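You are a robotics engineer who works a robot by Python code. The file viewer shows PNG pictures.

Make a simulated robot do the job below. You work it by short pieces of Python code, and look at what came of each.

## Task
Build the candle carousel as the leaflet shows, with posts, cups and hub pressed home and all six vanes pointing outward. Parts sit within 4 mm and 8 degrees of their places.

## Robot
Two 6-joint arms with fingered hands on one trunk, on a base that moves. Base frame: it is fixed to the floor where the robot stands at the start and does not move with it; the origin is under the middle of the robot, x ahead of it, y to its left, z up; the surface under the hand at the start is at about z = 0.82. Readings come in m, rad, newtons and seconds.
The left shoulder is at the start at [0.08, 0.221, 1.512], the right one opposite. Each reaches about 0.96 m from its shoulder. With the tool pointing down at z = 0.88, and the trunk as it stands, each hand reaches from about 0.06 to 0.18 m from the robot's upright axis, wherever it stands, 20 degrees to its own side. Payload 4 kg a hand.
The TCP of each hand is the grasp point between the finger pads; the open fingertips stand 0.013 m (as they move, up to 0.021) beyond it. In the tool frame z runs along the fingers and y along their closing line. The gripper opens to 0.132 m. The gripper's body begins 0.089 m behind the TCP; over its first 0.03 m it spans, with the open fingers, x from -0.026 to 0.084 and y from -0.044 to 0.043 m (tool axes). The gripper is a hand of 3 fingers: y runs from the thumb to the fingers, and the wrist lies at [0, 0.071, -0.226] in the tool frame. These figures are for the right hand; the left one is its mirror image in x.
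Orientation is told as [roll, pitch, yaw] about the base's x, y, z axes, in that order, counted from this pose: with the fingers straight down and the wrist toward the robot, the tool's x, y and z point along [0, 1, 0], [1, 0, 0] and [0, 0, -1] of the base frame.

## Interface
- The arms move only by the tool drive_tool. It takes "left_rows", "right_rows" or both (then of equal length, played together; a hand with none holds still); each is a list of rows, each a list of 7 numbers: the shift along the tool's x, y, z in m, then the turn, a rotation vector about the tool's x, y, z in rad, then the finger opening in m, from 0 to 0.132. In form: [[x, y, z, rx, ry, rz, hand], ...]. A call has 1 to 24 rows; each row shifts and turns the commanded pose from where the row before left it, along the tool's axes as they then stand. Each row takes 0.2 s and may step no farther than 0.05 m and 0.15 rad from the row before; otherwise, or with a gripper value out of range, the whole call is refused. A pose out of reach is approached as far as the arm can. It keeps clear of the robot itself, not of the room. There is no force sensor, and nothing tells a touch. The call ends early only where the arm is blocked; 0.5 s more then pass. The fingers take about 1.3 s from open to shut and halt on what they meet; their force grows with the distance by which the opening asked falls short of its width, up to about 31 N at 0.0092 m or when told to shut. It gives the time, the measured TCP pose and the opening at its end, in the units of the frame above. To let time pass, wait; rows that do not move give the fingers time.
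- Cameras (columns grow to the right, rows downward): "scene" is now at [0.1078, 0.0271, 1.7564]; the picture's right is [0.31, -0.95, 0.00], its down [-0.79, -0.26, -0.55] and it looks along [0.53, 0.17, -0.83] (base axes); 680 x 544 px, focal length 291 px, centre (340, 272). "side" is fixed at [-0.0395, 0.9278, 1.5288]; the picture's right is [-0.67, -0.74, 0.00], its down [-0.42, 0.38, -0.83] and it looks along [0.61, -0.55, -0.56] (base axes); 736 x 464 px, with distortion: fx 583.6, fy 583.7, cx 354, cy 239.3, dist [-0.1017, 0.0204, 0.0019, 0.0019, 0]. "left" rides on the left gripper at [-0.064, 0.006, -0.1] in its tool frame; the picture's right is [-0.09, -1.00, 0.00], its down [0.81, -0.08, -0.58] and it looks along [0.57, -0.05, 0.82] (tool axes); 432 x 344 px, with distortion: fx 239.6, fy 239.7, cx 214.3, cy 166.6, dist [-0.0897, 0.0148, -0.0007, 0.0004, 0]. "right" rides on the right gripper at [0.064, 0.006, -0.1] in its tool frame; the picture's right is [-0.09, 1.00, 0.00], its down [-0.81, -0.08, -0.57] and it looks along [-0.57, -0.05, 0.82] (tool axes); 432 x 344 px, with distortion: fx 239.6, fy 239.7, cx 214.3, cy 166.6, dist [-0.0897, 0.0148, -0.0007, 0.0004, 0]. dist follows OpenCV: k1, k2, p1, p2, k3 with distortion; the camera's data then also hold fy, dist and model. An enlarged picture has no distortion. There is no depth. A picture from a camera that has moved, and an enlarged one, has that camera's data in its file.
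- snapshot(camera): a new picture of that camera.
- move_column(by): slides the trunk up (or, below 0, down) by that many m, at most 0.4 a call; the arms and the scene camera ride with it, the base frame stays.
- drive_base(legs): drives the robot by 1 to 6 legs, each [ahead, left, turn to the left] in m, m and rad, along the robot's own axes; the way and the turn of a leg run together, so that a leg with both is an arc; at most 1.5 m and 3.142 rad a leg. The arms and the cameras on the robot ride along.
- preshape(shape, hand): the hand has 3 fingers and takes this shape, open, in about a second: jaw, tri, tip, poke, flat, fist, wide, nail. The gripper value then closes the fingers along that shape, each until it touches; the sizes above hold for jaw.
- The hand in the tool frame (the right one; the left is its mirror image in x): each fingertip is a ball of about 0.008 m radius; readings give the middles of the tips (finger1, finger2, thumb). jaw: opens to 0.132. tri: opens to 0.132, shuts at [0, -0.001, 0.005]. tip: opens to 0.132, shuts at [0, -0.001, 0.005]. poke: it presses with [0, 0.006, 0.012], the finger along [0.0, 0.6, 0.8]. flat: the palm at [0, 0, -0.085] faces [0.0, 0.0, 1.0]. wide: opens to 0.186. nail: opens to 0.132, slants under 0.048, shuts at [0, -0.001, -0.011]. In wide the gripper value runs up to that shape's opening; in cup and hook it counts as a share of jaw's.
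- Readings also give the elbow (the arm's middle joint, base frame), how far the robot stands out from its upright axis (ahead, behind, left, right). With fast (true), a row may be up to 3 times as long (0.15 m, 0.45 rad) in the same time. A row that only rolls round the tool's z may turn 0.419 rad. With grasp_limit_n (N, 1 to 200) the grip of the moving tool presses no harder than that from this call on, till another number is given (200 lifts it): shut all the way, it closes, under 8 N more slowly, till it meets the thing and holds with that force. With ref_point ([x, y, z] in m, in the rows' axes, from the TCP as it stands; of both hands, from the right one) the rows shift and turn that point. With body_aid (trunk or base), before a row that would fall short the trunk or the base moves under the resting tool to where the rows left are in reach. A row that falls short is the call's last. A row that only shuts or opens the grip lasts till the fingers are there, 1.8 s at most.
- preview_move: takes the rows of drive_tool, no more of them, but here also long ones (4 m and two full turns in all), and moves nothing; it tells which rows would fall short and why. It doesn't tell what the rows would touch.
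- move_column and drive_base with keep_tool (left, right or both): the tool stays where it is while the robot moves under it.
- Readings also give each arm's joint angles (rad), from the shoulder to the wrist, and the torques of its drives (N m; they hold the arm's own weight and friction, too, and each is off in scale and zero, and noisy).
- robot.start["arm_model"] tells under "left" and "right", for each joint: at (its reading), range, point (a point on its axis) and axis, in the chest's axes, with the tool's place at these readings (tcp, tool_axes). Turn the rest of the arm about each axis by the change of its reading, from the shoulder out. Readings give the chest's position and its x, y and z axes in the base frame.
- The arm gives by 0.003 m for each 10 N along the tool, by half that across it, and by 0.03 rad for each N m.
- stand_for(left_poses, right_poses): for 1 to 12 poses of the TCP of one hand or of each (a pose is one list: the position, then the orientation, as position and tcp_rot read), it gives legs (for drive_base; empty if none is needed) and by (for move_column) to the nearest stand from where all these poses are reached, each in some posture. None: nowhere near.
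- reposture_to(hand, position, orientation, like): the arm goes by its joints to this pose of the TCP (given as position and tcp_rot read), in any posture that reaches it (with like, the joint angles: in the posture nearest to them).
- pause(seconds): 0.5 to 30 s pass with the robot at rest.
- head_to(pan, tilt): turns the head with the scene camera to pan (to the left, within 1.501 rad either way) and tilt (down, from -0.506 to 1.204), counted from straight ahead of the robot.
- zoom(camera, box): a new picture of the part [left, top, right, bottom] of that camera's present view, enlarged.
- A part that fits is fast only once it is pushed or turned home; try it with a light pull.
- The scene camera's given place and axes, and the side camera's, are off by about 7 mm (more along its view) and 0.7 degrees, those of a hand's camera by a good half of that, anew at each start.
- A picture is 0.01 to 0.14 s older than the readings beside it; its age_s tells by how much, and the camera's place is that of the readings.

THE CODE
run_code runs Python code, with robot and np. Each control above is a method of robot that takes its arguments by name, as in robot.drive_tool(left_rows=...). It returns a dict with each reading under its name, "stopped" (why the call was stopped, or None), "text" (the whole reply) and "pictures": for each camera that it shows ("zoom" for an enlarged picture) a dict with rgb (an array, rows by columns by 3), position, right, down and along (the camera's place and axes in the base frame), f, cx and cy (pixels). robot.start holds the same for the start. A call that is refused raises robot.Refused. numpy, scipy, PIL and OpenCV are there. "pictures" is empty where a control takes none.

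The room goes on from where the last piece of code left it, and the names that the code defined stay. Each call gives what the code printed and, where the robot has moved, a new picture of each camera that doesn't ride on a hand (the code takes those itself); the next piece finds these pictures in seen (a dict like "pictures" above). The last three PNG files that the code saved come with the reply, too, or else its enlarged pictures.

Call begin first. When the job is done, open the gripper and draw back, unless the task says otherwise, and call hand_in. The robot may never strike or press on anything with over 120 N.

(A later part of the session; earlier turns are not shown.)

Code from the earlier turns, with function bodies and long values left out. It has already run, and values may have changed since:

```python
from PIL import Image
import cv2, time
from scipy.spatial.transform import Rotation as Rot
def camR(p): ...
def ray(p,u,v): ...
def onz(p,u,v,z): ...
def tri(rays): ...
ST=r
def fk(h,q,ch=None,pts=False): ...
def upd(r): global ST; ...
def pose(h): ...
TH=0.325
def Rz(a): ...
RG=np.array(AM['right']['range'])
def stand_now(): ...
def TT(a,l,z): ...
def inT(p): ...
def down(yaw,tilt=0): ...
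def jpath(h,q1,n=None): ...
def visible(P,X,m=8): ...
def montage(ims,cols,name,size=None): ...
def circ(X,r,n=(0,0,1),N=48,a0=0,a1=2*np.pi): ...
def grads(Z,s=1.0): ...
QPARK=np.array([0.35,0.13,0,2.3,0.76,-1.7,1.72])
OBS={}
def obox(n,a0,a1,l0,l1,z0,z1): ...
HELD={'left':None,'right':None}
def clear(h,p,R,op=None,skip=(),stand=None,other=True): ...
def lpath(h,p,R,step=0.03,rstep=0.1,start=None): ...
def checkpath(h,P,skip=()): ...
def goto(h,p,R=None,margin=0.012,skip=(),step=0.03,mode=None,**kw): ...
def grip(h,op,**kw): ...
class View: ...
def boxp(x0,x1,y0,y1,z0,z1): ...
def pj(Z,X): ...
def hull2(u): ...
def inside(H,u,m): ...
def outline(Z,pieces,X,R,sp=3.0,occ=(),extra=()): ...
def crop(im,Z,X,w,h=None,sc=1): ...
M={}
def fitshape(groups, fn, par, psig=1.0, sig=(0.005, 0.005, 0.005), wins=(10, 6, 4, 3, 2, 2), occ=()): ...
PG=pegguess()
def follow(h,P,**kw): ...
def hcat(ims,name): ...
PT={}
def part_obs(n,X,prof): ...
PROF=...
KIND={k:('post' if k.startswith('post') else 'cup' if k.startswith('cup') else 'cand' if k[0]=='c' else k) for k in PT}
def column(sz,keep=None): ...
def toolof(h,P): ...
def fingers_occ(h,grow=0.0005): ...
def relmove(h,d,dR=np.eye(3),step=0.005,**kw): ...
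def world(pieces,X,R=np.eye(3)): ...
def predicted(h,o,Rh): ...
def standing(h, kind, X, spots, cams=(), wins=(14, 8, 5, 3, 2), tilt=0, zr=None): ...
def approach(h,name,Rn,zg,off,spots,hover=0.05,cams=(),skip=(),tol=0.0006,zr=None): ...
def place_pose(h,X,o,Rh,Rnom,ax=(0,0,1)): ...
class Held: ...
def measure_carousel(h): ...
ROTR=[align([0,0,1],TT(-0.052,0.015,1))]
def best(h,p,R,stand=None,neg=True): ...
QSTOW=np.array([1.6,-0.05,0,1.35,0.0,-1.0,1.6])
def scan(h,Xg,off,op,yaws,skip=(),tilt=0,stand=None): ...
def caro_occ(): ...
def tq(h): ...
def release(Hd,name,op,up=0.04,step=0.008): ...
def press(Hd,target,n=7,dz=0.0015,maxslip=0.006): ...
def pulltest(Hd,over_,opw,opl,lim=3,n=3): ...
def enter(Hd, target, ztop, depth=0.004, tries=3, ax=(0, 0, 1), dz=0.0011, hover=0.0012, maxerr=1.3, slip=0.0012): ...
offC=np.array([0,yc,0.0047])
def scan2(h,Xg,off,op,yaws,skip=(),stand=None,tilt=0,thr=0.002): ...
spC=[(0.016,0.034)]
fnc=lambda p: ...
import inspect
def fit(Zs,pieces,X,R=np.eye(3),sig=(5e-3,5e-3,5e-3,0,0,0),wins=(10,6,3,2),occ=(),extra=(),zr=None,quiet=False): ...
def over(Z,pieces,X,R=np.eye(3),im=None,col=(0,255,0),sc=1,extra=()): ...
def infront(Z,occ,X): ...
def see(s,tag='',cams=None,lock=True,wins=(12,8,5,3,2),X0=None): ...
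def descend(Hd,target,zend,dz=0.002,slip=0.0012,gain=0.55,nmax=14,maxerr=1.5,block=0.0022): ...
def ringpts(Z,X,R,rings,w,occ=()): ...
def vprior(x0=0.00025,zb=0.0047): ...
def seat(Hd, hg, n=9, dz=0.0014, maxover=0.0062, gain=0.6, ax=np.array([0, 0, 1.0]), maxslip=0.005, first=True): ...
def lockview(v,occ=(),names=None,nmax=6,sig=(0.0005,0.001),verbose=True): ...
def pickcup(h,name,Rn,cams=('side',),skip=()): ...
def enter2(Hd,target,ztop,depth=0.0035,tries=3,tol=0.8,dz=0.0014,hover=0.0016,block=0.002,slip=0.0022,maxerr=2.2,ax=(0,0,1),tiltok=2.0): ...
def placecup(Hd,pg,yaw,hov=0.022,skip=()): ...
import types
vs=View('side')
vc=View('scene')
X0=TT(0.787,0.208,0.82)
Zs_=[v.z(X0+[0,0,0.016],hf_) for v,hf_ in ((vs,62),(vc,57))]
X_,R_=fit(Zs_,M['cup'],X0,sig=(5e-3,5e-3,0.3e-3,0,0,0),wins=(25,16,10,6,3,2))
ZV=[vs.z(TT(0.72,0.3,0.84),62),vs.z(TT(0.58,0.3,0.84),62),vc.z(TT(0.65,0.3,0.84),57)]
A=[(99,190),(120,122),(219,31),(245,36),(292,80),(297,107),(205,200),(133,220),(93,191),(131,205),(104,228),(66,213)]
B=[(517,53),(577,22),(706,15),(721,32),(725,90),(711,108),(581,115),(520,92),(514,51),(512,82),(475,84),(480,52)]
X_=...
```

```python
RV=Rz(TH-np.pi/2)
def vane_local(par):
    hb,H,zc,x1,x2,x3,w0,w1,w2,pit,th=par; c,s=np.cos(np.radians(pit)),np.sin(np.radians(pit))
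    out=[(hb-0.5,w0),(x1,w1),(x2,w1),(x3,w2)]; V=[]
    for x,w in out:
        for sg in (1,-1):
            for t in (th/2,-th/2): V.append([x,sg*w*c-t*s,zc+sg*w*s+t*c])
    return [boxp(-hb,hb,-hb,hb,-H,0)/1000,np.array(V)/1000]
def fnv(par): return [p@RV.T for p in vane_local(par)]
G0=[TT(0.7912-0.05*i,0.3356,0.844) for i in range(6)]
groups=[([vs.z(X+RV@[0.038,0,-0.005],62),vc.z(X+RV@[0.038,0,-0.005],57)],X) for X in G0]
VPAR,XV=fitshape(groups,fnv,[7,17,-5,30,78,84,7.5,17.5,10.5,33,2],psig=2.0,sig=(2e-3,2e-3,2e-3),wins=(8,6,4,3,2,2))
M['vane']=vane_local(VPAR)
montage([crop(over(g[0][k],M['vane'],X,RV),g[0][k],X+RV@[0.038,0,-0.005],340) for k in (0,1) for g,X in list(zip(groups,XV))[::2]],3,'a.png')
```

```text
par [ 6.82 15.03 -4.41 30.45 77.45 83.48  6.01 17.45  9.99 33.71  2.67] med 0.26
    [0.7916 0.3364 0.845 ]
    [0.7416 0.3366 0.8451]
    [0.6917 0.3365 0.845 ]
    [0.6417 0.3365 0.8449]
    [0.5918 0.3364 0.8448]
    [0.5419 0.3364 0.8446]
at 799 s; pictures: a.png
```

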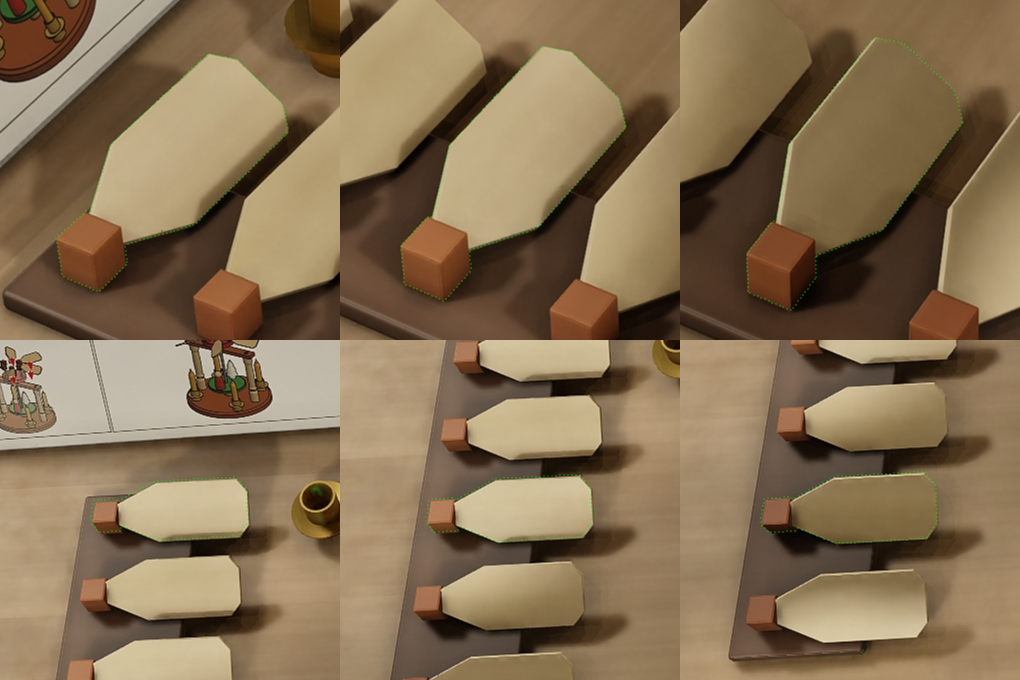

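```python
OBS.pop('vanes',None)
for i,X in enumerate(XV):
    a,l,z=inT(X); PT[f'v{i}']=X.copy(); KIND[f'v{i}']='vane'
    obox(f'v{i}#k',a-0.007,a+0.007,l-0.007,l+0.007,z-0.016,z)
    obox(f'v{i}#r',a-0.009,a+0.009,l-0.016,l-0.007,z-0.011,z+0.002)
    obox(f'v{i}#f',a,a+0.0155,l-0.084,l-0.016,z-0.006,z+0.0065); obox(f'v{i}#n',a-0.0155,a,l-0.084,l-0.016,z-0.015,z-0.003)
obox('vrack',0.522,0.811,0.284,0.356,0.82,0.830)
x,y,hd,s0=stand_now()
for sz in (1.46,1.54):
    print(sz)
    scan2('left',PT['cup1']+[0,0,0.0255],offC,0.030,range(-20,160,10),skip=('cup1',),stand=(x,y,hd,sz))
    scan2('right',PT['cup1']+[0,0,0.0255],offC,0.030,range(-160,20,10),skip=('cup1',),stand=(x,y,hd,sz))
p_,R_=fk('left',QPARK); print(inT(p_),checkpath('left',jpath('left',QPARK)))
for p_,R_ in jpath('left',QPARK)[::4]: print(inT(p_))
```

```text
1.46
   left -20:-0.07/9leaf0,12leaf1 -10:-0.09/9leaf0,12leaf1 0:-0.09/10leaf0,13leaf1 10:-0.08/9leaf0,12leaf1 20:-0.06/9leaf0,12leaf1 30:-0.04/9leaf0,11v0#f 40:0.01/6v0#f,10leaf0 50:0.06/4v0#f,11v0#n 60:0.13/3v0#f,9v0#n 70:0.20/2v0#f,9v0#n 80:0.29/5v0#f,9v0#n 90:0.38/4v0#f,10v0#n 100:0.48/3v0#f,10v0#n 110:0.58/2v0#f,9v0#n 120:0.68/5v0#f,9v0#n 130:0.78/9v0#f,10v0#n 140:0.74/11v1#f,11v0#n 150:0.54/11v1#f,11leaf0
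   right -160:0.49/9leaf0,14leaf1 -150:0.20/11leaf0,17leaf1 -140:-0.13/14leaf0,14v0#f -130:0.17/9v0#f,17table -120:0.48/5v0#f,16v0#n -110:0.40/3v0#f,12v0#n -80:-9.00/4v0#f,9v0#n -70:-9.00/8v0#f,10v0#n -60:-9.00/11v1#f,12v0#n -50:-9.00/10v1#f,13leaf0 -40:-9.00/10leaf0,12v1#f -30:-9.00/9leaf0,13leaf1 -20:-9.00/9leaf0,12leaf1 -10:-9.00/9leaf0,12leaf1 0:-9.00/10leaf0,13leaf1 10:-9.00/9leaf0,12leaf1
1.54
   left -20:-9.00/9leaf0,12leaf1 -10:-9.00/9leaf0,12leaf1 0:-9.00/10leaf0,13leaf1 10:-9.00/9leaf0,12leaf1 20:-9.00/9leaf0,12leaf1 30:-9.00/9leaf0,11v0#f 40:-9.00/6v0#f,10leaf0 50:0.22/4v0#f,11v0#n 60:0.43/3v0#f,9v0#n 70:0.47/2v0#f,9v0#n 80:0.52/5v0#f,9v0#n 90:0.60/4v0#f,10v0#n 100:0.69/3v0#f,10v0#n 110:0.78/2v0#f,9v0#n 120:0.89/5v0#f,9v0#n 130:0.99/9v0#f,10v0#n 140:0.90/11v1#f,11v0#n 150:0.68/11v1#f,11leaf0
   right -160:-9.00/9leaf0,14leaf1 -150:-9.00/11leaf0,17leaf1 -140:-9.00/14leaf0,14v0#f -130:-9.00/9v0#f,17table -120:-9.00/5v0#f,16v0#n -110:-9.00/3v0#f,12v0#n -80:-9.00/4v0#f,9v0#n -70:-9.00/8v0#f,10v0#n -60:-9.00/11v1#f,12v0#n -50:-9.00/10v1#f,13leaf0 -40:-9.00/10leaf0,12v1#f -30:-9.00/9leaf0,13leaf1 -20:-9.00/9leaf0,12leaf1 -10:-9.00/9leaf0,12leaf1 0:-9.00/10leaf0,13leaf1 10:-9.00/9leaf0,12leaf1
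[0.7512 0.3054 1.2328] ((0.1838, 'table'), np.float64(0.253), np.float64(0.05), 0.201)
[0.1775 0.6188 0.8256]
[0.2898 0.6662 0.8804]
[0.4157 0.6747 0.9419]
[0.5399 0.6406 1.0088]
[0.6461 0.5662 1.079 ]
[0.7203 0.4603 1.1495]
[0.7528 0.3369 1.2166]
at 799 s; pictures: none, as the robot has not moved
```

```python
goto('right',TT(0.74,-0.27,1.03),down(-95))
follow('left',jpath('left',QPARK))
grip('left',0.030)
goto('left',TT(0.72,0.25,1.05),down(110))
goto('left',TT(0.77,0.215,0.93),down(140))
print(inT(pose('left')[0]),ST['left_joint angles'],clear('left',*pose('left')))
X_,R_,Zs,t_,Rm_=standing('left','cup',PT['cup1'],spC,cams=('side',)); print(inT(X_))
hcat([over(Z,M['cup'],X_,R_) for Z in Zs],'a.png')
```

```text
[0.7709 0.2177 0.931 ] [0.096, 0.152, 0.0, 1.485, 0.524, -1.161, 2.255] [(0.0645, 'cup1#1'), (0.0668, 'v1#f'), (0.0729, 'v0#f')]
[0.79   0.2095 0.8212]
at 813 s; pictures: scene, side, a.png
```

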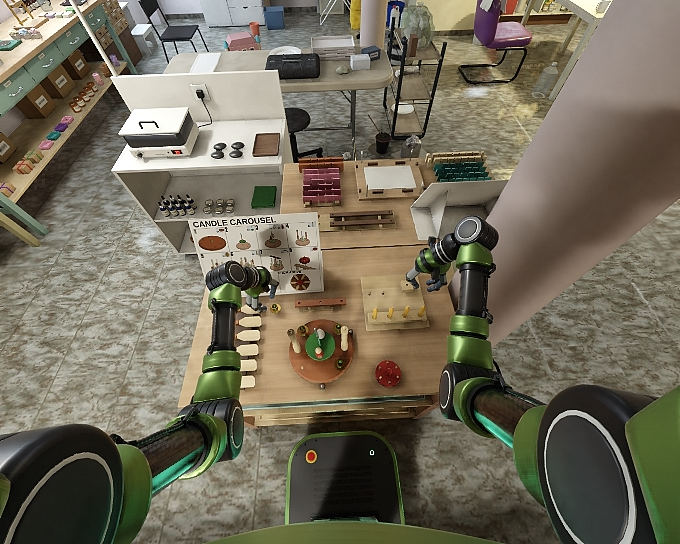

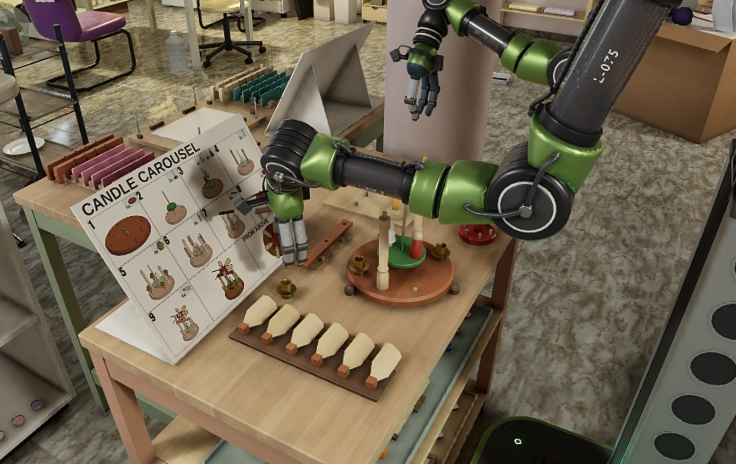

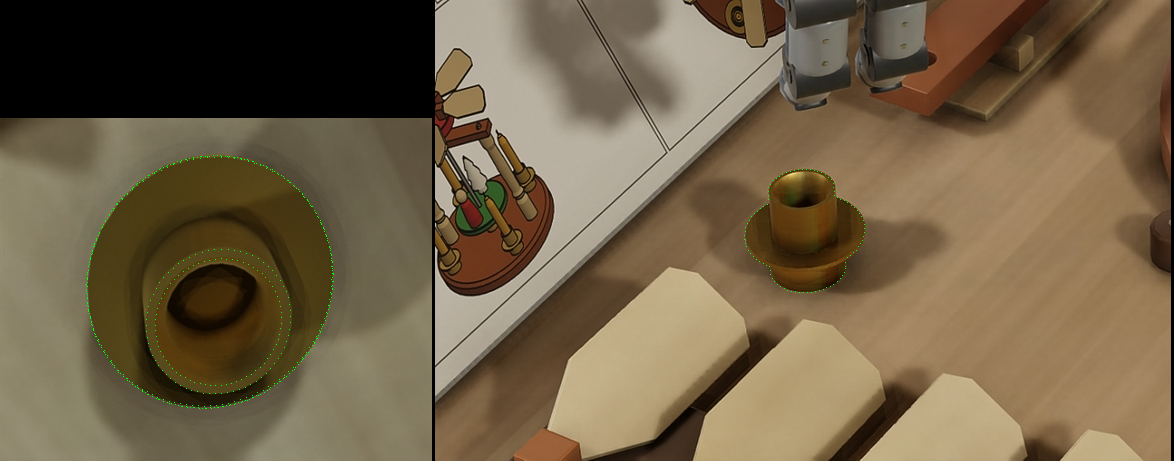

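```python
X_,Zs,o,Rh=approach('left','cup1',down(140),0.0255,offC,spC,hover=0.04,cams=('side',)); print(o)
Hd=Held('left','cup',o,Rh,spC); Hd.cams=('side','scene'); Hd.see('pre',lock=True); HELD['left']=None
hcat([cv2.resize(i,None,fx=1.5,fy=1.5,interpolation=cv2.INTER_CUBIC) for i in Hd.pics()],'a.png')
```

```text
seen [0.7898 0.2102 0.8211] shift [-0.5491  1.5481  0.6309]
  grip err [-0.6137  0.4189 -2.6983] tool tilt [ 0.0004 -0.0006]
  grip err [-0.5086 -0.6732 -2.396 ] tool tilt [-0.0002 -0.0009]
  grip err [-0.3871 -0.6967 -1.6762] tool tilt [-0.0007 -0.0008]
  grip err [-0.5459  0.5144 -0.5277] tool tilt [-0.0002 -0.0005]
[-0.0001  0.0029  0.0307]
pre      t=816.7 part [0.7886 0.2094 0.8193] tilt [ 4.4 -1.8] | in hand [-0.4  4.9 29. ] [-0.025 -0.079 -0.997] op 0.0292 locks 6
at 817 s; pictures: scene, side, a.png
```

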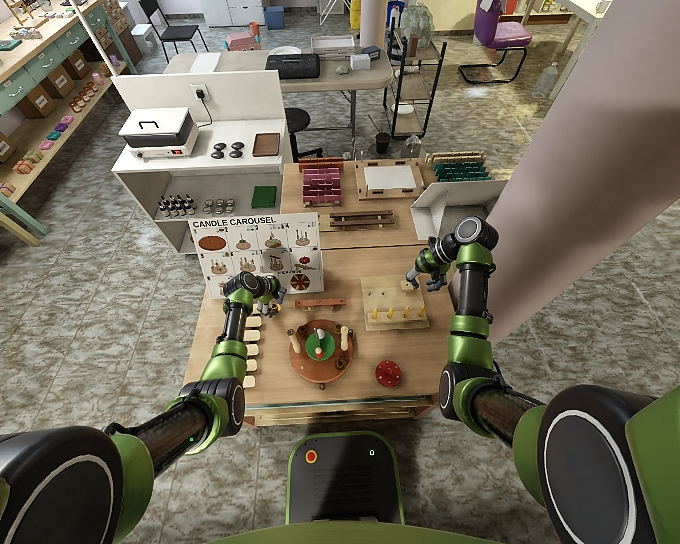

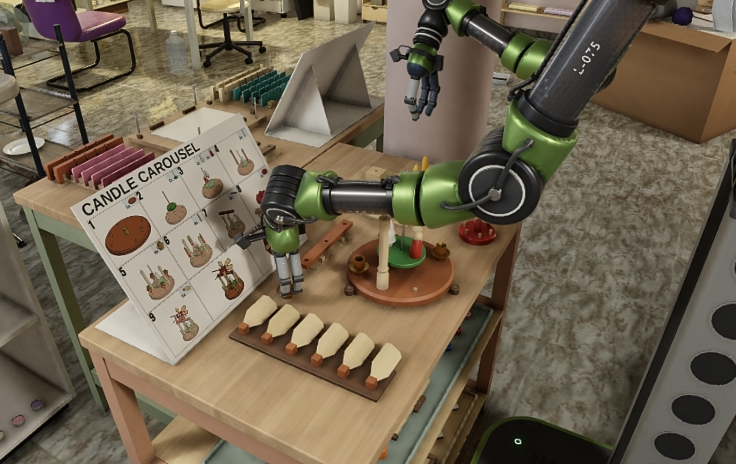

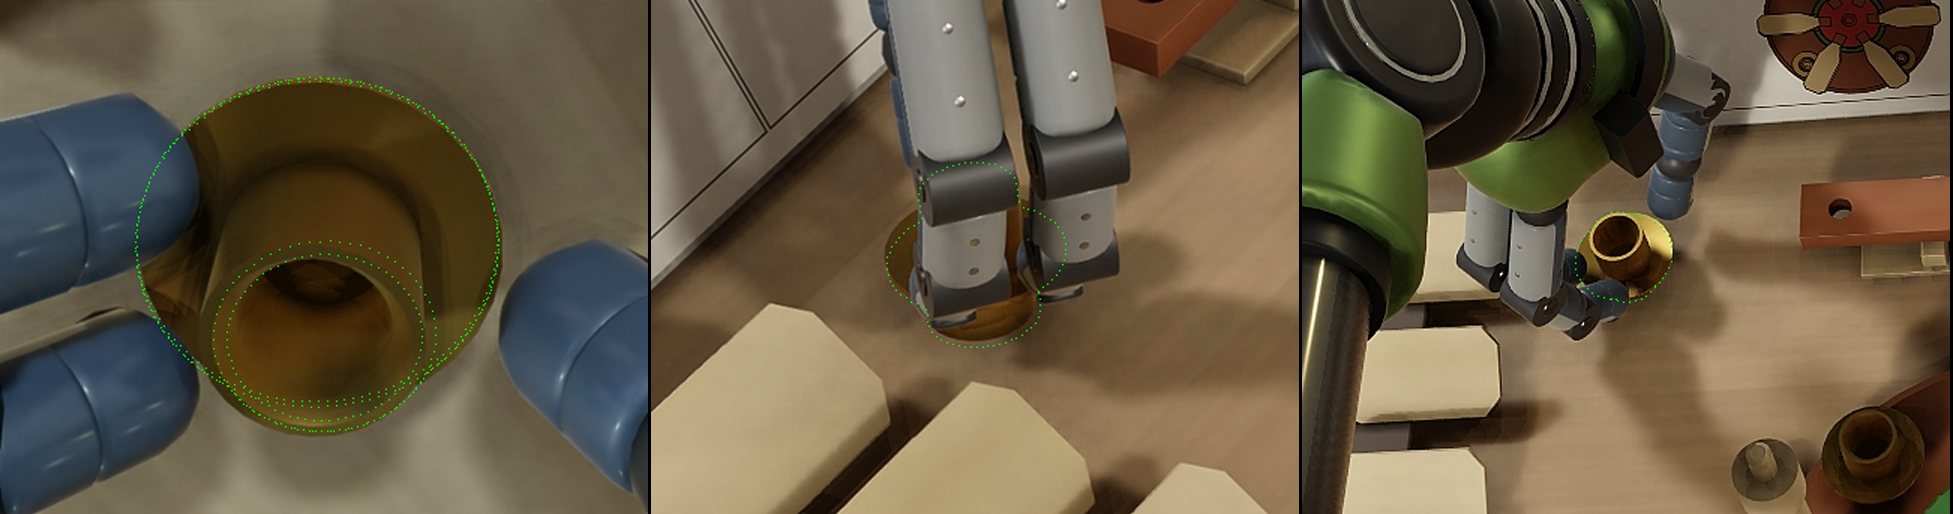

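```python
def extrapts(Z,X,R,curves,occ):
    # curves: (points, closed, facing) in the part frame; facing=None or a cosine limit toward the camera
    P=[];N=[]; Ho=[hull2(pj(Z,p)) for p in occ]; cam=R.T@(Z['position']-X); cam2=cam[:2]/np.linalg.norm(cam[:2])
    for c,face,useocc in curves:
        u=pj(Z,c@R.T+X); T=np.gradient(u,axis=0); n=np.c_[T[:,1],-T[:,0]]; n/=np.linalg.norm(n,axis=1)[:,None]+1e-9; ok=np.ones(len(c),bool)
        if face is not None: ok&=(c[:,:2]@cam2)/np.linalg.norm(c[:,:2],axis=1)>face
        if useocc:
            for G in Ho: ok&=~inside(G,u,2)
        H_,W_=Z['rgb'].shape[:2]; ok&=(u[:,0]>4)&(u[:,0]<W_-5)&(u[:,1]>4)&(u[:,1]<H_-5)
        P.append(c[ok]);N.append(n[ok])
    return np.vstack(P),np.vstack(N)
CURV={'cup':[(circ([0,0,0.03203],0.0103,N=80),None,False),(circ([0,0,0.03203],0.009,N=80),None,False),(circ([0,0,0.0157],0.01897,N=100),0.5,True)]}
def modelpts(Z,kind,X,R,occ,xocc=(),zr=None):
    oc=list(occ)+infront(Z,xocc,X); P3,N=outline(Z,M[kind],X,R,occ=oc)
    if kind in CURV and np.linalg.norm(X-Z['position'])<0.3:
        a,b=extrapts(Z,X,R,CURV[kind],oc); P3=np.vstack([P3,a]); N=np.vstack([N,b])
    if zr is not None: k=(P3[:,2]>=zr[0])&(P3[:,2]<=zr[1]); P3,N=P3[k],N[k]
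    return P3,N
def gtensor(Z,sg):
    key=('T',sg)
    if key not in Z:
        gx,gy=grads(Z,sg); Z[key]=np.stack([(gx*gx).sum(-1),(gx*gy).sum(-1),(gy*gy).sum(-1)],-1).astype(np.float32)
    return Z[key]
def gscore(items,Xs,Rs,sg):
    S=0
    for Z,P3,N,wt in items:
        W=np.einsum('kij,nj->kni',Rs,P3)+Xs[:,None]; V=(W-Z['position'])@camR(Z); u=(V[...,0]/V[...,2]*Z['f']+Z['cx']).astype(np.float32); v=(V[...,1]/V[...,2]*Z['f']+Z['cy']).astype(np.float32)
        T=cv2.remap(gtensor(Z,sg),u,v,cv2.INTER_LINEAR,borderMode=cv2.BORDER_REPLICATE)
        g2=T[...,0]*N[:,0]**2+2*T[...,1]*N[:,0]*N[:,1]+T[...,2]*N[:,1]**2; g=np.sqrt(np.maximum(g2,0)); tot=np.sqrt(T[...,0]+T[...,2])+1e-6
        S=S+wt*(np.sqrt(np.minimum(g,0.5))*(g/tot)).sum(1)
    return S
def gfit(Zs,kind,X,R,sig,occ=(),xocc=(),piv=None,prior=None,zr=None,seed=0,n=1500,quiet=True,pw=0.6):
    rng=np.random.default_rng(seed); sig=np.array(sig,float); X=np.array(X,float); piv=np.vstack(M[kind]).mean(0) if piv is None else np.array(piv); C0=X+R@piv
    def poses(x):
        Rs=Rot.from_rotvec(x[:,3:]).as_matrix()@R; return C0+x[:,:3]-Rs@piv,Rs
    fr=sig>0; mu=np.zeros(fr.sum()); cov=np.eye(fr.sum()); Xc,Rc=X,R; bestx=mu
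    for it,sg in enumerate((1.6,1.6,1.3,1.3,1.0,1.0,1.0,1.0,1.0,1.0)):
        if it in (0,4,7): items=[(Z,)+modelpts(Z,kind,Xc,Rc,occ,xocc,zr)+(1.0,) for Z in Zs]; items=[i for i in items if len(i[1])>3]
        m=n*2 if it==0 else n//2 if it>4 else n
        y=np.vstack([bestx,rng.multivariate_normal(mu,cov,m)]); x=np.zeros((len(y),6)); x[:,fr]=y*sig[fr]; Xs,Rs=poses(x)
        S=gscore(items,Xs,Rs,sg)-pw*(y**2).sum(1)*0.5
        if prior: S=S-np.array([prior(a,b) for a,b in zip(Xs,Rs)])
        k=np.argsort(-S)[:max(25,len(y)//30)]; w=np.log(len(k)+0.5)-np.log(np.arange(1,len(k)+1)); w/=w.sum(); mu=w@y[k]; d=y[k]-mu; cov=(d.T*w)@d*1.5+np.eye(len(mu))*1e-5; bestx=y[k[0]]; Xc,Rc=Xs[k[0]],Rs[k[0]]
    gfit.score=S[k[0]]/sum(len(i[1]) for i in items); gfit.n=[len(i[1]) for i in items]
    if not quiet: print('  gfit',inT(Xc),'tilt',np.degrees(inT(Rc[:,2])[:2]).round(1),'score %.3f'%gfit.score,gfit.n)
    return Xc,Rc
def see(s,tag='',cams=None,lock=True,wins=None,X0=None,sig=None):
    X,R=predicted(s.h,s.o,s.Rh) if X0 is None else X0; h=s.h; fo=fingers_occ(h); Zs=[]; cams=s.cams if cams is None else cams; s.locks=[]
    for c in (h,)+tuple(cams):
        v=View(c)
        if c!='side' and lock: s.locks+=lockview(v,fo+world(M[s.kind],X,R)+list(s.xocc),sig=(0.0005,0.001) if c!='scene' else (0.002,0.003),nmax=4,verbose=False)
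        if c==h: vh=v; t,Rm=toolof(h,v.P); X,R=(t+Rm@s.o,Rm@s.Rh) if X0 is None else X0
        for dz,size in s.spots:
            Y=X+R[:,2]*dz if np.isscalar(dz) else X+R@np.array(dz)
            if visible(v.P,Y): Zs.append(v.z(Y,float(np.clip(size*v.P['f']/np.linalg.norm(Y-v.P['position']),v.P['rgb'].shape[1]/12,150))))
    pr=getattr(s,'prior',None); sg=sig or getattr(s,'sig',(0.8e-3,0.8e-3,0.8e-3,0.03,0.03,s.yaw))
    X,R=gfit(Zs,s.kind,X,R,sg,occ=fo,xocc=s.xocc,piv=s.Rh.T@(np.array([0,0,0.0047])-s.o),zr=s.zr,prior=(lambda X,R:pr(Rm.T@(X-t),Rm.T@R)) if pr else None)
    s.X,s.R,s.Zs,s.t,s.Rm=X,R,Zs,t,Rm; s.o,s.Rh=Rm.T@(X-t),Rm.T@R; s.register()
    print(f'{tag:8s} t={ST["time_s"]} part',inT(X),'tilt',np.degrees(inT(R[:,2])[:2]).round(1),'| in hand',(s.o*1000).round(1),s.Rh[:,2].round(3),'op',ST[h+'_opening'],'lk',len(s.locks),'sc %.2f'%gfit.score)
    return X,R
Held.see=see
def vprior(x0=0.00025,zb=0.0047):
    return lambda o,Rh: 1.5*(((o+Rh[:,2]*(zb-o[2])/Rh[2,2])[0]-x0)/0.0003)**2
def pics(s,w=343):
    out=[]
    for Z in s.Zs:
        im=Z['rgb'].copy(); P3,N=modelpts(Z,s.kind,s.X,s.R,fingers_occ(s.h),s.xocc,s.zr)
        for u in pj(Z,P3@s.R.T+s.X): im[int(round(u[1])),int(round(u[0]))]=(0,255,0)
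        H_,W_=im.shape[:2]; out.append(im if W_<500 else im[max(0,H_//2-w//2):H_//2+w//2+1,W_//2-216:W_//2+216])
    return out
Held.pics=pics
import time; t0=time.time()
for i in range(3): Hd.see('pre',X0=(PT['cup1'],np.eye(3)),cams=('scene',) if i else ())
HELD['left']=None; print(time.time()-t0)
hcat([cv2.resize(i,None,fx=2,fy=2,interpolation=cv2.INTER_CUBIC) for i in Hd.pics()],'a.png')
```

```text
pre      t=816.7 part [0.7898 0.209  0.8207] tilt [1.1 0.7] | in hand [-0.8  3.8 27.7] [-0.02  -0.007 -1.   ] op 0.0292 lk 2 sc 0.65
pre      t=816.7 part [0.7897 0.2089 0.8206] tilt [1.1 0.8] | in hand [-0.7  3.7 27.8] [-0.022 -0.006 -1.   ] op 0.0292 lk 6 sc 0.66
pre      t=816.7 part [0.7897 0.2089 0.8206] tilt [1.1 0.8] | in hand [-0.7  3.7 27.8] [-0.022 -0.006 -1.   ] op 0.0292 lk 6 sc 0.66
24.806843757629395
at 817 s; pictures: a.png
```

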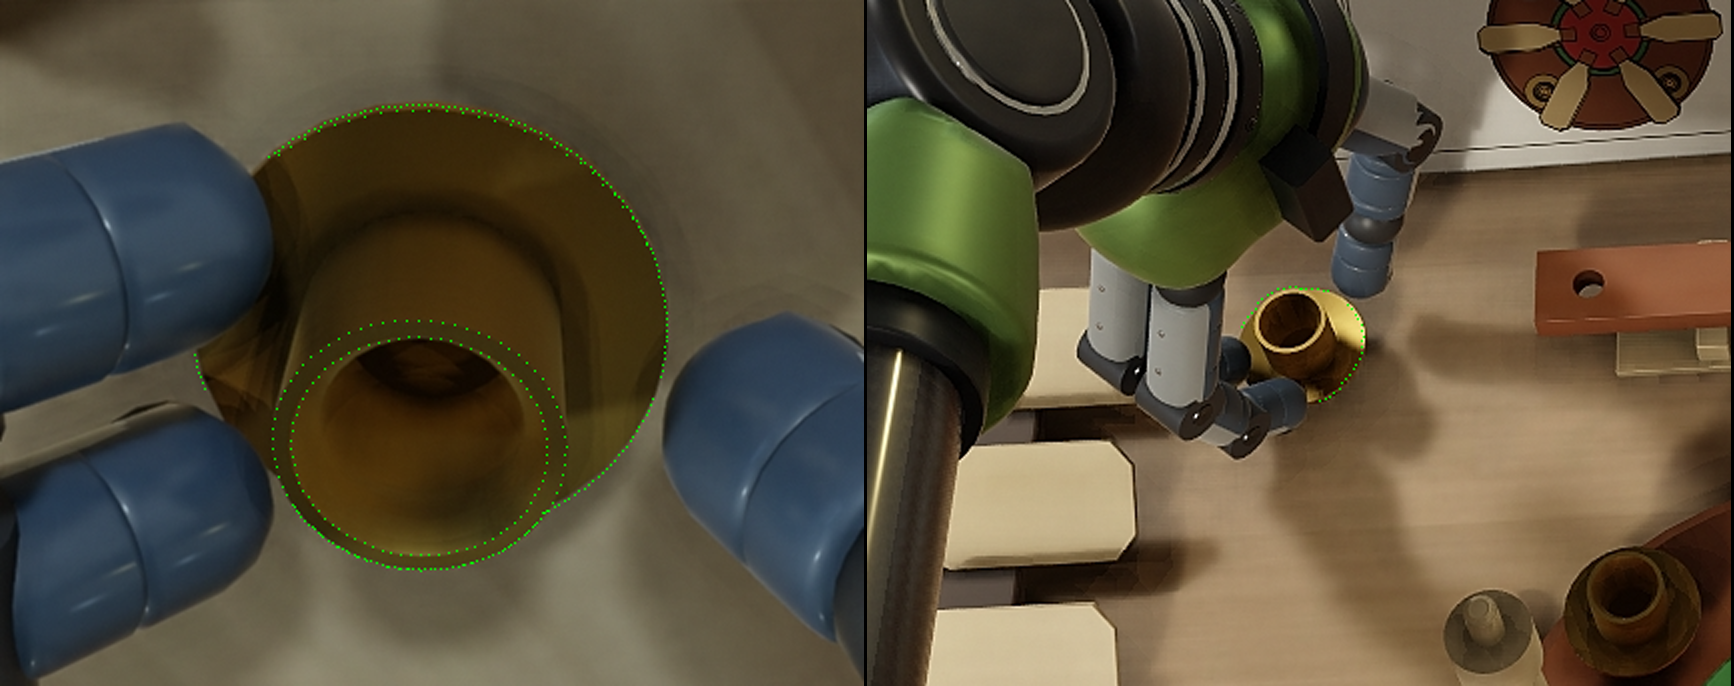

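```python
def regrip_align(Hd,Xw,zg,off,n=4,tol=0.0008,cams=(),gain=0.6):
    for i in range(n):
        Hd.see('align',X0=(Xw,np.eye(3)),cams=cams,sig=(1e-3,1e-3,0.5e-3,0.008,0.008,0)); HELD[Hd.h]=None; Xw=Hd.X.copy()
        e=Hd.X+Hd.R[:,2]*zg-(Hd.t+Hd.Rm@off); print('    err',inT(e)*1000)
        if np.linalg.norm(e)<tol or i==n-1: break
        relmove(Hd.h,e*gain)
regrip_align(Hd,Hd.X,0.0255,offC)
grip('left',0.022,grasp_limit_n=200); grip('left',0.012,grasp_limit_n=12); upd(robot.pause(seconds=0.5))
Hd.cams=('scene',); Hd.see('closed'); relmove('left',[0,0,0.025],step=0.005); part_obs('cup1',None,None)
Hd.see('lifted',cams=('scene','side'))
hcat([cv2.resize(i,None,fx=1.5,fy=1.5,interpolation=cv2.INTER_CUBIC) for i in Hd.pics()],'a.png')
```

```text
align    t=816.7 part [0.79   0.2092 0.8209] tilt [0.8 0.4] | in hand [-1.2  3.8 27.5] [-0.013 -0.006 -1.   ] op 0.0292 lk 2 sc 0.65
    err [-0.1095  2.0773  2.6772]
align    t=817.3 part [0.7906 0.2098 0.8213] tilt [0.7 0.4] | in hand [-0.1  2.8 28.8] [-0.013 -0.005 -1.   ] op 0.0292 lk 2 sc 0.65
    err [-0.1187  0.6414  1.4252]
align    t=817.9 part [0.7905 0.2095 0.8211] tilt [0.7 0.5] | in hand [ 0.2  2.9 30.1] [-0.014 -0.004 -1.   ] op 0.0292 lk 2 sc 0.65
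    err [-0.3644  0.4588  0.1031]
closed   t=820.4 part [0.7909 0.2087 0.8207] tilt [-1.1  3.4] | in hand [ 0.6  1.7 29.8] [-0.034  0.053 -0.998] op 0.0136 lk 5 sc 0.65
lifted   t=822.0 part [0.7906 0.2083 0.8469] tilt [-2.3  2. ] | in hand [-0.5  1.4 29.5] [-0.001  0.053 -0.999] op 0.0135 lk 5 sc 0.66
at 822 s; pictures: scene, side, a.png
```

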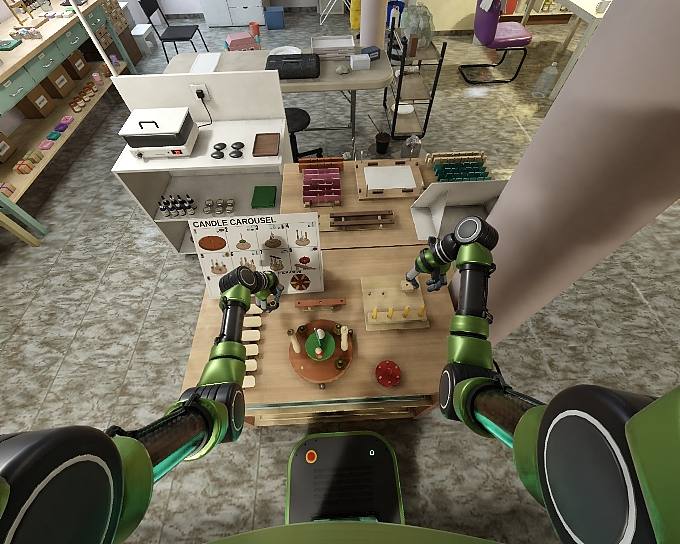

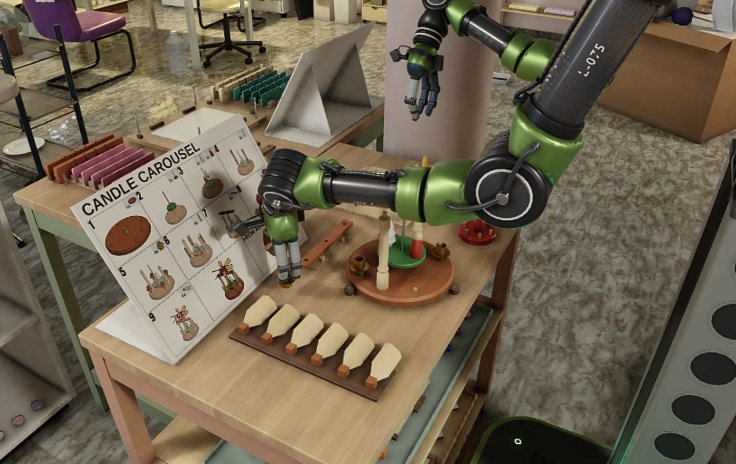

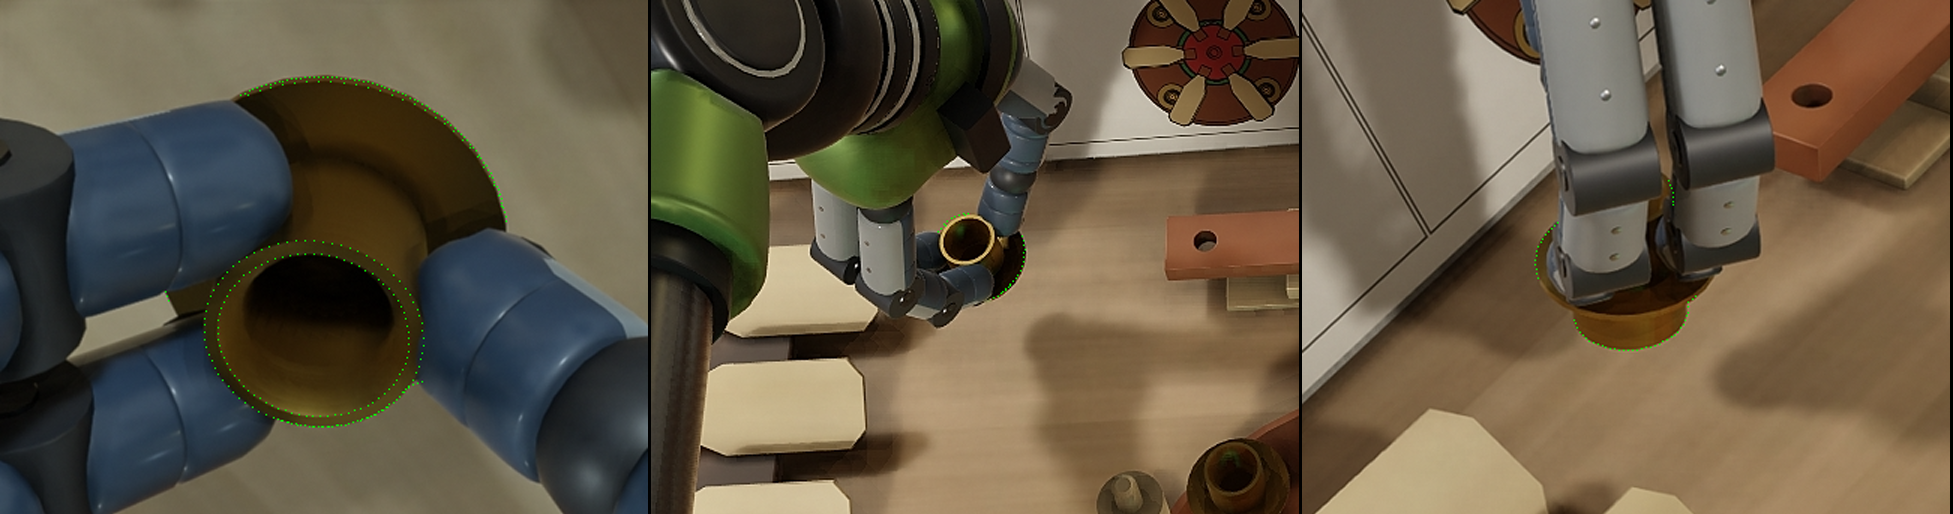

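```python
goto('left',TT(0.76,0.22,0.95),down(135),margin=0.008)
goto('left',TT(0.60,0.25,0.95),down(80))
column(1.57,keep='left')
Hd.to(TT(0.55,0.14,0.90),down(65))
Hd.xocc=caro_occ(); Hd.see('near',cams=('side','scene'))
hcat([cv2.resize(i,None,fx=1.5,fy=1.5,interpolation=cv2.INTER_CUBIC) for i in Hd.pics()],'a.png')
```

```text
Traceback (most recent call last):
  File "code152", line 2, in <module>
    goto('left',TT(0.60,0.25,0.95),down(80))
    ~~~~^^^^^^^^^^^^^^^^^^^^^^^^^^^^^^^^^^^^
  File "code26", line 75, in goto
    if m<0.02: raise Exception(f'unreachable {m} {q}')
               ^^^^^^^^^^^^^^^^^^^^^^^^^^^^^^^^^^^^^^^
Exception: unreachable 0.01164157577583369 [ 0.2923 -0.0973  0.      1.8308  0.6836 -1.9955  1.308 ]
at 823 s; pictures: scene, side
```

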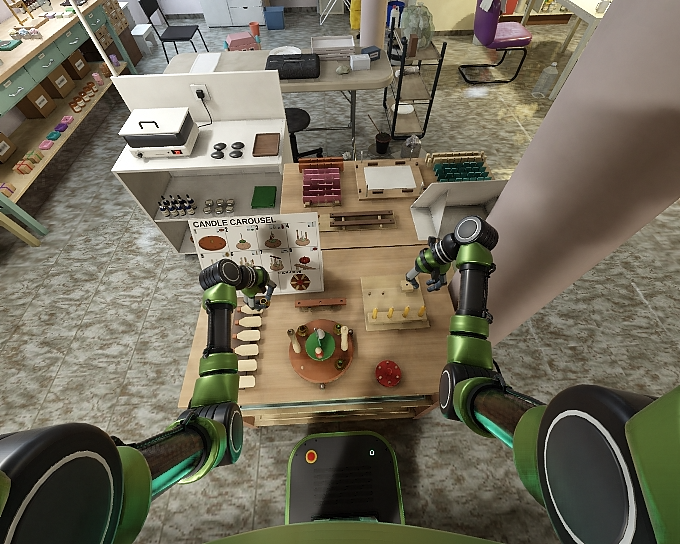

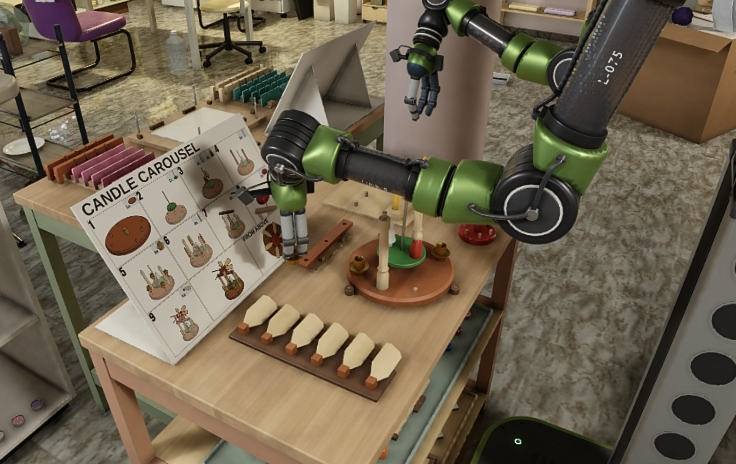

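```python
x,y,hd,s0=stand_now(); print(ST['trunk travel left (down, up)'],RG)
for sz in (1.54,1.58,1.62,1.66):
    print(sz,[round(best('left',TT(*P_),down(yw),(x,y,hd,sz))[0],2) for P_,yw in [((0.76,0.22,0.95),135),((0.66,0.23,0.93),110),((0.58,0.21,0.92),90),((0.55,0.14,0.92),65),((0.572,0.106,0.90),65),((0.572,0.106,0.87),65)]])
```

```text
[-0.791, 0.049] [[-1.8675  1.8675]
 [-1.1519  2.1642]
 [ 0.      0.    ]
 [ 0.0349  2.5656]
 [-2.8623  2.8623]
 [-2.0071  2.0071]
 [-3.002   3.002 ]]
1.54 [np.float64(0.74), np.float64(0.45), np.float64(0.26), np.float64(0.14), np.float64(0.25), np.float64(0.32)]
1.58 [np.float64(0.84), np.float64(0.54), np.float64(0.35), np.float64(0.24), np.float64(0.34), np.float64(0.41)]
1.62 [np.float64(0.94), np.float64(0.63), np.float64(0.39), np.float64(0.33), np.float64(0.43), np.float64(0.51)]
1.66 [np.float64(1.05), np.float64(0.73), np.float64(0.44), np.float64(0.43), np.float64(0.52), np.float64(0.58)]
at 823 s; pictures: none, as the robot has not moved
```

```python
column(1.57,keep='left')
goto('left',TT(0.67,0.24,0.93),down(115))
goto('left',TT(0.57,0.21,0.92),down(90))
Hd.to(TT(0.55,0.135,0.885),down(65))
Hd.xocc=caro_occ(); Hd.see('near',cams=('side','scene'))
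hcat([cv2.resize(i,None,fx=1.5,fy=1.5,interpolation=cv2.INTER_CUBIC) for i in Hd.pics()],'a.png')
```

```text
Traceback (most recent call last):
  File "code154", line 4, in <module>
    Hd.to(TT(0.55,0.135,0.885),down(65))
    ~~~~~^^^^^^^^^^^^^^^^^^^^^^^^^^^^^^^
  File "code70", line 26, in to
    p,R=place_pose(s.h,X,s.o,s.Rh,Rnom,ax); return goto(s.h,p,R,**kw)
                                                   ~~~~^^^^^^^^^^^^^^
  File "code26", line 82, in goto
    raise Exception(f'no safe path {info}')
Exception: no safe path [('l', (0.0056, 'post2#1'), np.float64(0.27), np.float64(0.07)), ('j', (0.0073, 'post2#1'), np.float64(0.27), np.float64(0.07))]
at 828 s; pictures: scene, side
```

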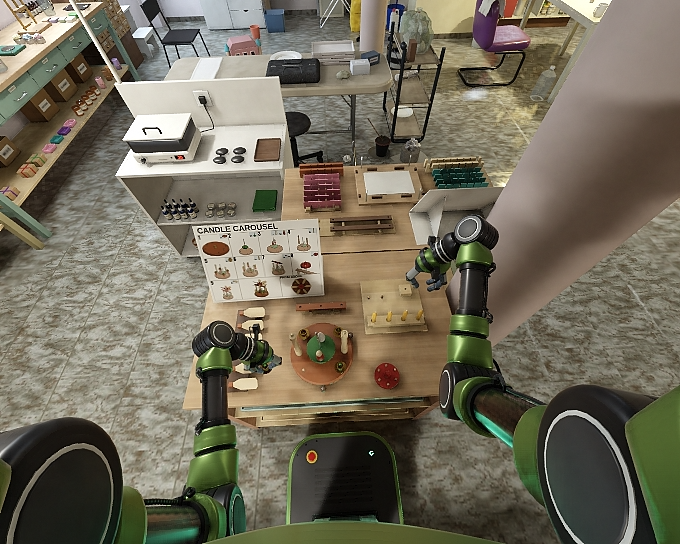

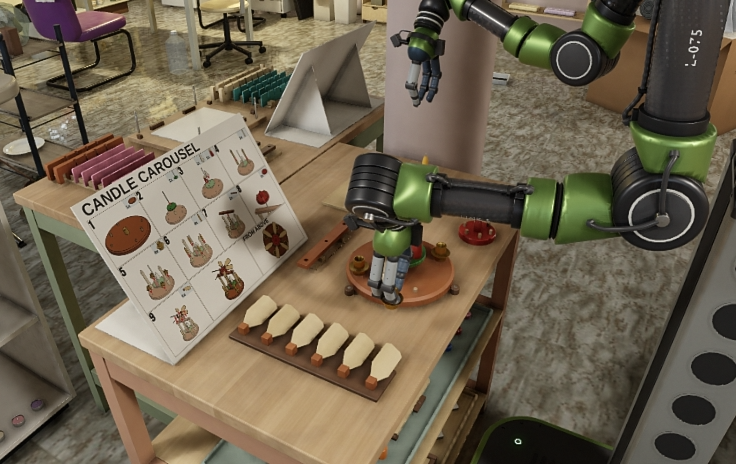

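```python
def via(h,pts,margin=0.012,skip=(),dry=False,step=0.03,minm=0.03):
    st=pose(h); P=[st]
    for p,R in pts:
        seg_=lpath(h,p,R,0.008,0.05,start=st); c,m,dq,c0=checkpath(h,seg_,skip); print('   leg',inT(p),c,m,dq)
        if c[0]<min(margin,c0-0.0005) or m<minm or dq>0.3: 
            if not dry: raise Exception('unsafe leg')
        st=(np.array(p),R)
    if not dry:
        for p,R in pts: follow(h,lpath(h,p,R,step))
pp=lambda X,yaw:place_pose(Hd.h,X,Hd.o,Hd.Rh,down(yaw))
pts=[pp(TT(0.525,0.17,0.885),75),pp(TT(0.53,0.10,0.885),65),pp(TT(0.56,0.104,0.885),65)]
via('left',pts,dry=True)
```

```text
leg [0.5237 0.1672 0.9143] (0.0317, 'post2#1') 0.307 0.02
   leg [0.5283 0.0975 0.9143] (0.0123, 'rotor#s5') 0.309 0.03
   leg [0.5583 0.1015 0.9143] (0.0001, 'rotor#s5') 0.323 0.02
at 828 s; pictures: none, as the robot has not moved
```

```python
tg=PG['cNL']
for dz in (-0.008,0.005,0.02):
    print(dz,[(yw,)+tuple(f'{c[0]*1000:.0f}{c[1][:7]}' for c in clear('left',*pp(tg+[0,0,dz],yw),op=0.022,skip=('peg','base','table'))[:2]) for yw in range(55,90,5)])
for yw in (66,70,74):
    print(yw)
    for a in (0.52,0.53,0.54,0.55,0.56,0.572):
        print('  ',a,[int(clear('left',*pp(TT(a,l,0.868),yw),skip=('peg','base','table'))[0][0]*1000) for l in (0.09,0.106,0.115,0.125,0.135,0.15,0.17,0.19)])
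```

```text
-0.008 [(55, '-6rotor#s', '-3rotor#s'), (60, '0rotor#s', '2rotor#s'), (65, '7rotor#s', '8rotor#s'), (70, '13rotor#s', '13rotor#s'), (75, '10post2#0', '15rotor#0'), (80, '5post2#0', '12rotor#0'), (85, '-1post2#0', '8rotor#0')]
0.005 [(55, '-6rotor#s', '-6rotor#s'), (60, '0rotor#s', '0rotor#s'), (65, '7rotor#s', '7rotor#s'), (70, '13rotor#s', '13rotor#s'), (75, '10post2#0', '17rotor#0'), (80, '5post2#0', '12post2#1'), (85, '-0post2#0', '6post2#1')]
0.02 [(55, '-6rotor#s', '-3rotor#s'), (60, '0rotor#s', '2rotor#s'), (65, '7rotor#s', '8rotor#s'), (70, '13rotor#s', '13rotor#s'), (75, '15post2#0', '17rotor#0'), (80, '11post2#0', '12post2#1'), (85, '7post2#1', '7post2#0')]
66
   0.52 [18, 24, 29, 33, 29, 26, 27, 35]
   0.53 [8, 16, 22, 25, 20, 17, 19, 28]
   0.54 [-1, 9, 16, 17, 12, 8, 10, 23]
   0.55 [-9, 4, 13, 11, 5, 0, 3, 18]
   0.56 [-11, 3, 12, 7, 1, -8, -1, 15]
   0.572 [-6, 7, 14, 5, -2, -16, -2, 13]
70
   0.52 [17, 25, 31, 29, 26, 23, 27, 36]
   0.53 [7, 17, 24, 21, 17, 14, 19, 30]
   0.54 [0, 11, 20, 14, 9, 5, 11, 25]
   0.55 [-6, 8, 15, 7, 2, -2, 5, 21]
   0.56 [-6, 8, 11, 3, -3, -10, 1, 18]
   0.572 [-1, 12, 10, 2, -6, -16, 1, 17]
74
   0.52 [17, 26, 31, 26, 23, 22, 27, 38]
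   0.53 [8, 20, 23, 18, 14, 13, 20, 32]
   0.54 [1, 15, 16, 10, 6, 4, 13, 28]
   0.55 [-2, 13, 10, 4, 0, -3, 8, 24]
   0.56 [-1, 13, 7, 0, -8, -10, 5, 22]
   0.572 [2, 14, 7, 0, -9, -12, 4, 21]
at 828 s; pictures: none, as the robot has not moved
```

```python
via('left',[pp(TT(0.515,0.18,0.875),74),pp(TT(0.515,0.111,0.868),72)],margin=0.012)
Hd.xocc=caro_occ(); Hd.see('near',cams=('side','scene')); ims=Hd.pics()
print(inT(PT['rotor']),inT(ROTR[0][:,2])); ims2=measure_carousel('left')
via('left',[pp(TT(0.545,0.110,0.866),72),pp(TT(0.572,0.1068,0.864),72)],dry=True,skip=('peg','base'))
hcat([cv2.resize(i,None,fx=1.5,fy=1.5,interpolation=cv2.INTER_CUBIC) for i in ims],'a.png'); montage(ims2,2,'b.png')
```

```text
leg [0.5137 0.1773 0.9043] (0.0393, 'post2#1') 0.301 0.02
   leg [0.5136 0.1083 0.8973] (0.022, 'base') 0.303 0.03
near     t=829.9 part [0.5162 0.1105 0.8658] tilt [-2.1 -2. ] | in hand [-1.2  2.6 29.5] [ 0.015  0.01  -1.   ] op 0.0121 lk 4 sc 0.67
[0.6306 0.0472 0.882 ] [-0.05    0.0173  0.9986]
  lock left ['s3'] [-1.1  0.4 -0.  -0.3 -0.3  0. ] res [-0.4  0.4]
  fit [0.6285 0.0511 0.885 ] axis [-0.0486  0.0171  0.9987] n [340, 254] med px 0.25
   leg [0.5434 0.1075 0.8955] (0.0133, 'post2#0') 0.404 0.02
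   leg [0.5704 0.1043 0.8935] (0.0093, 'post2#0') 0.4 0.02
at 830 s; pictures: scene, side, a.png, b.png
```

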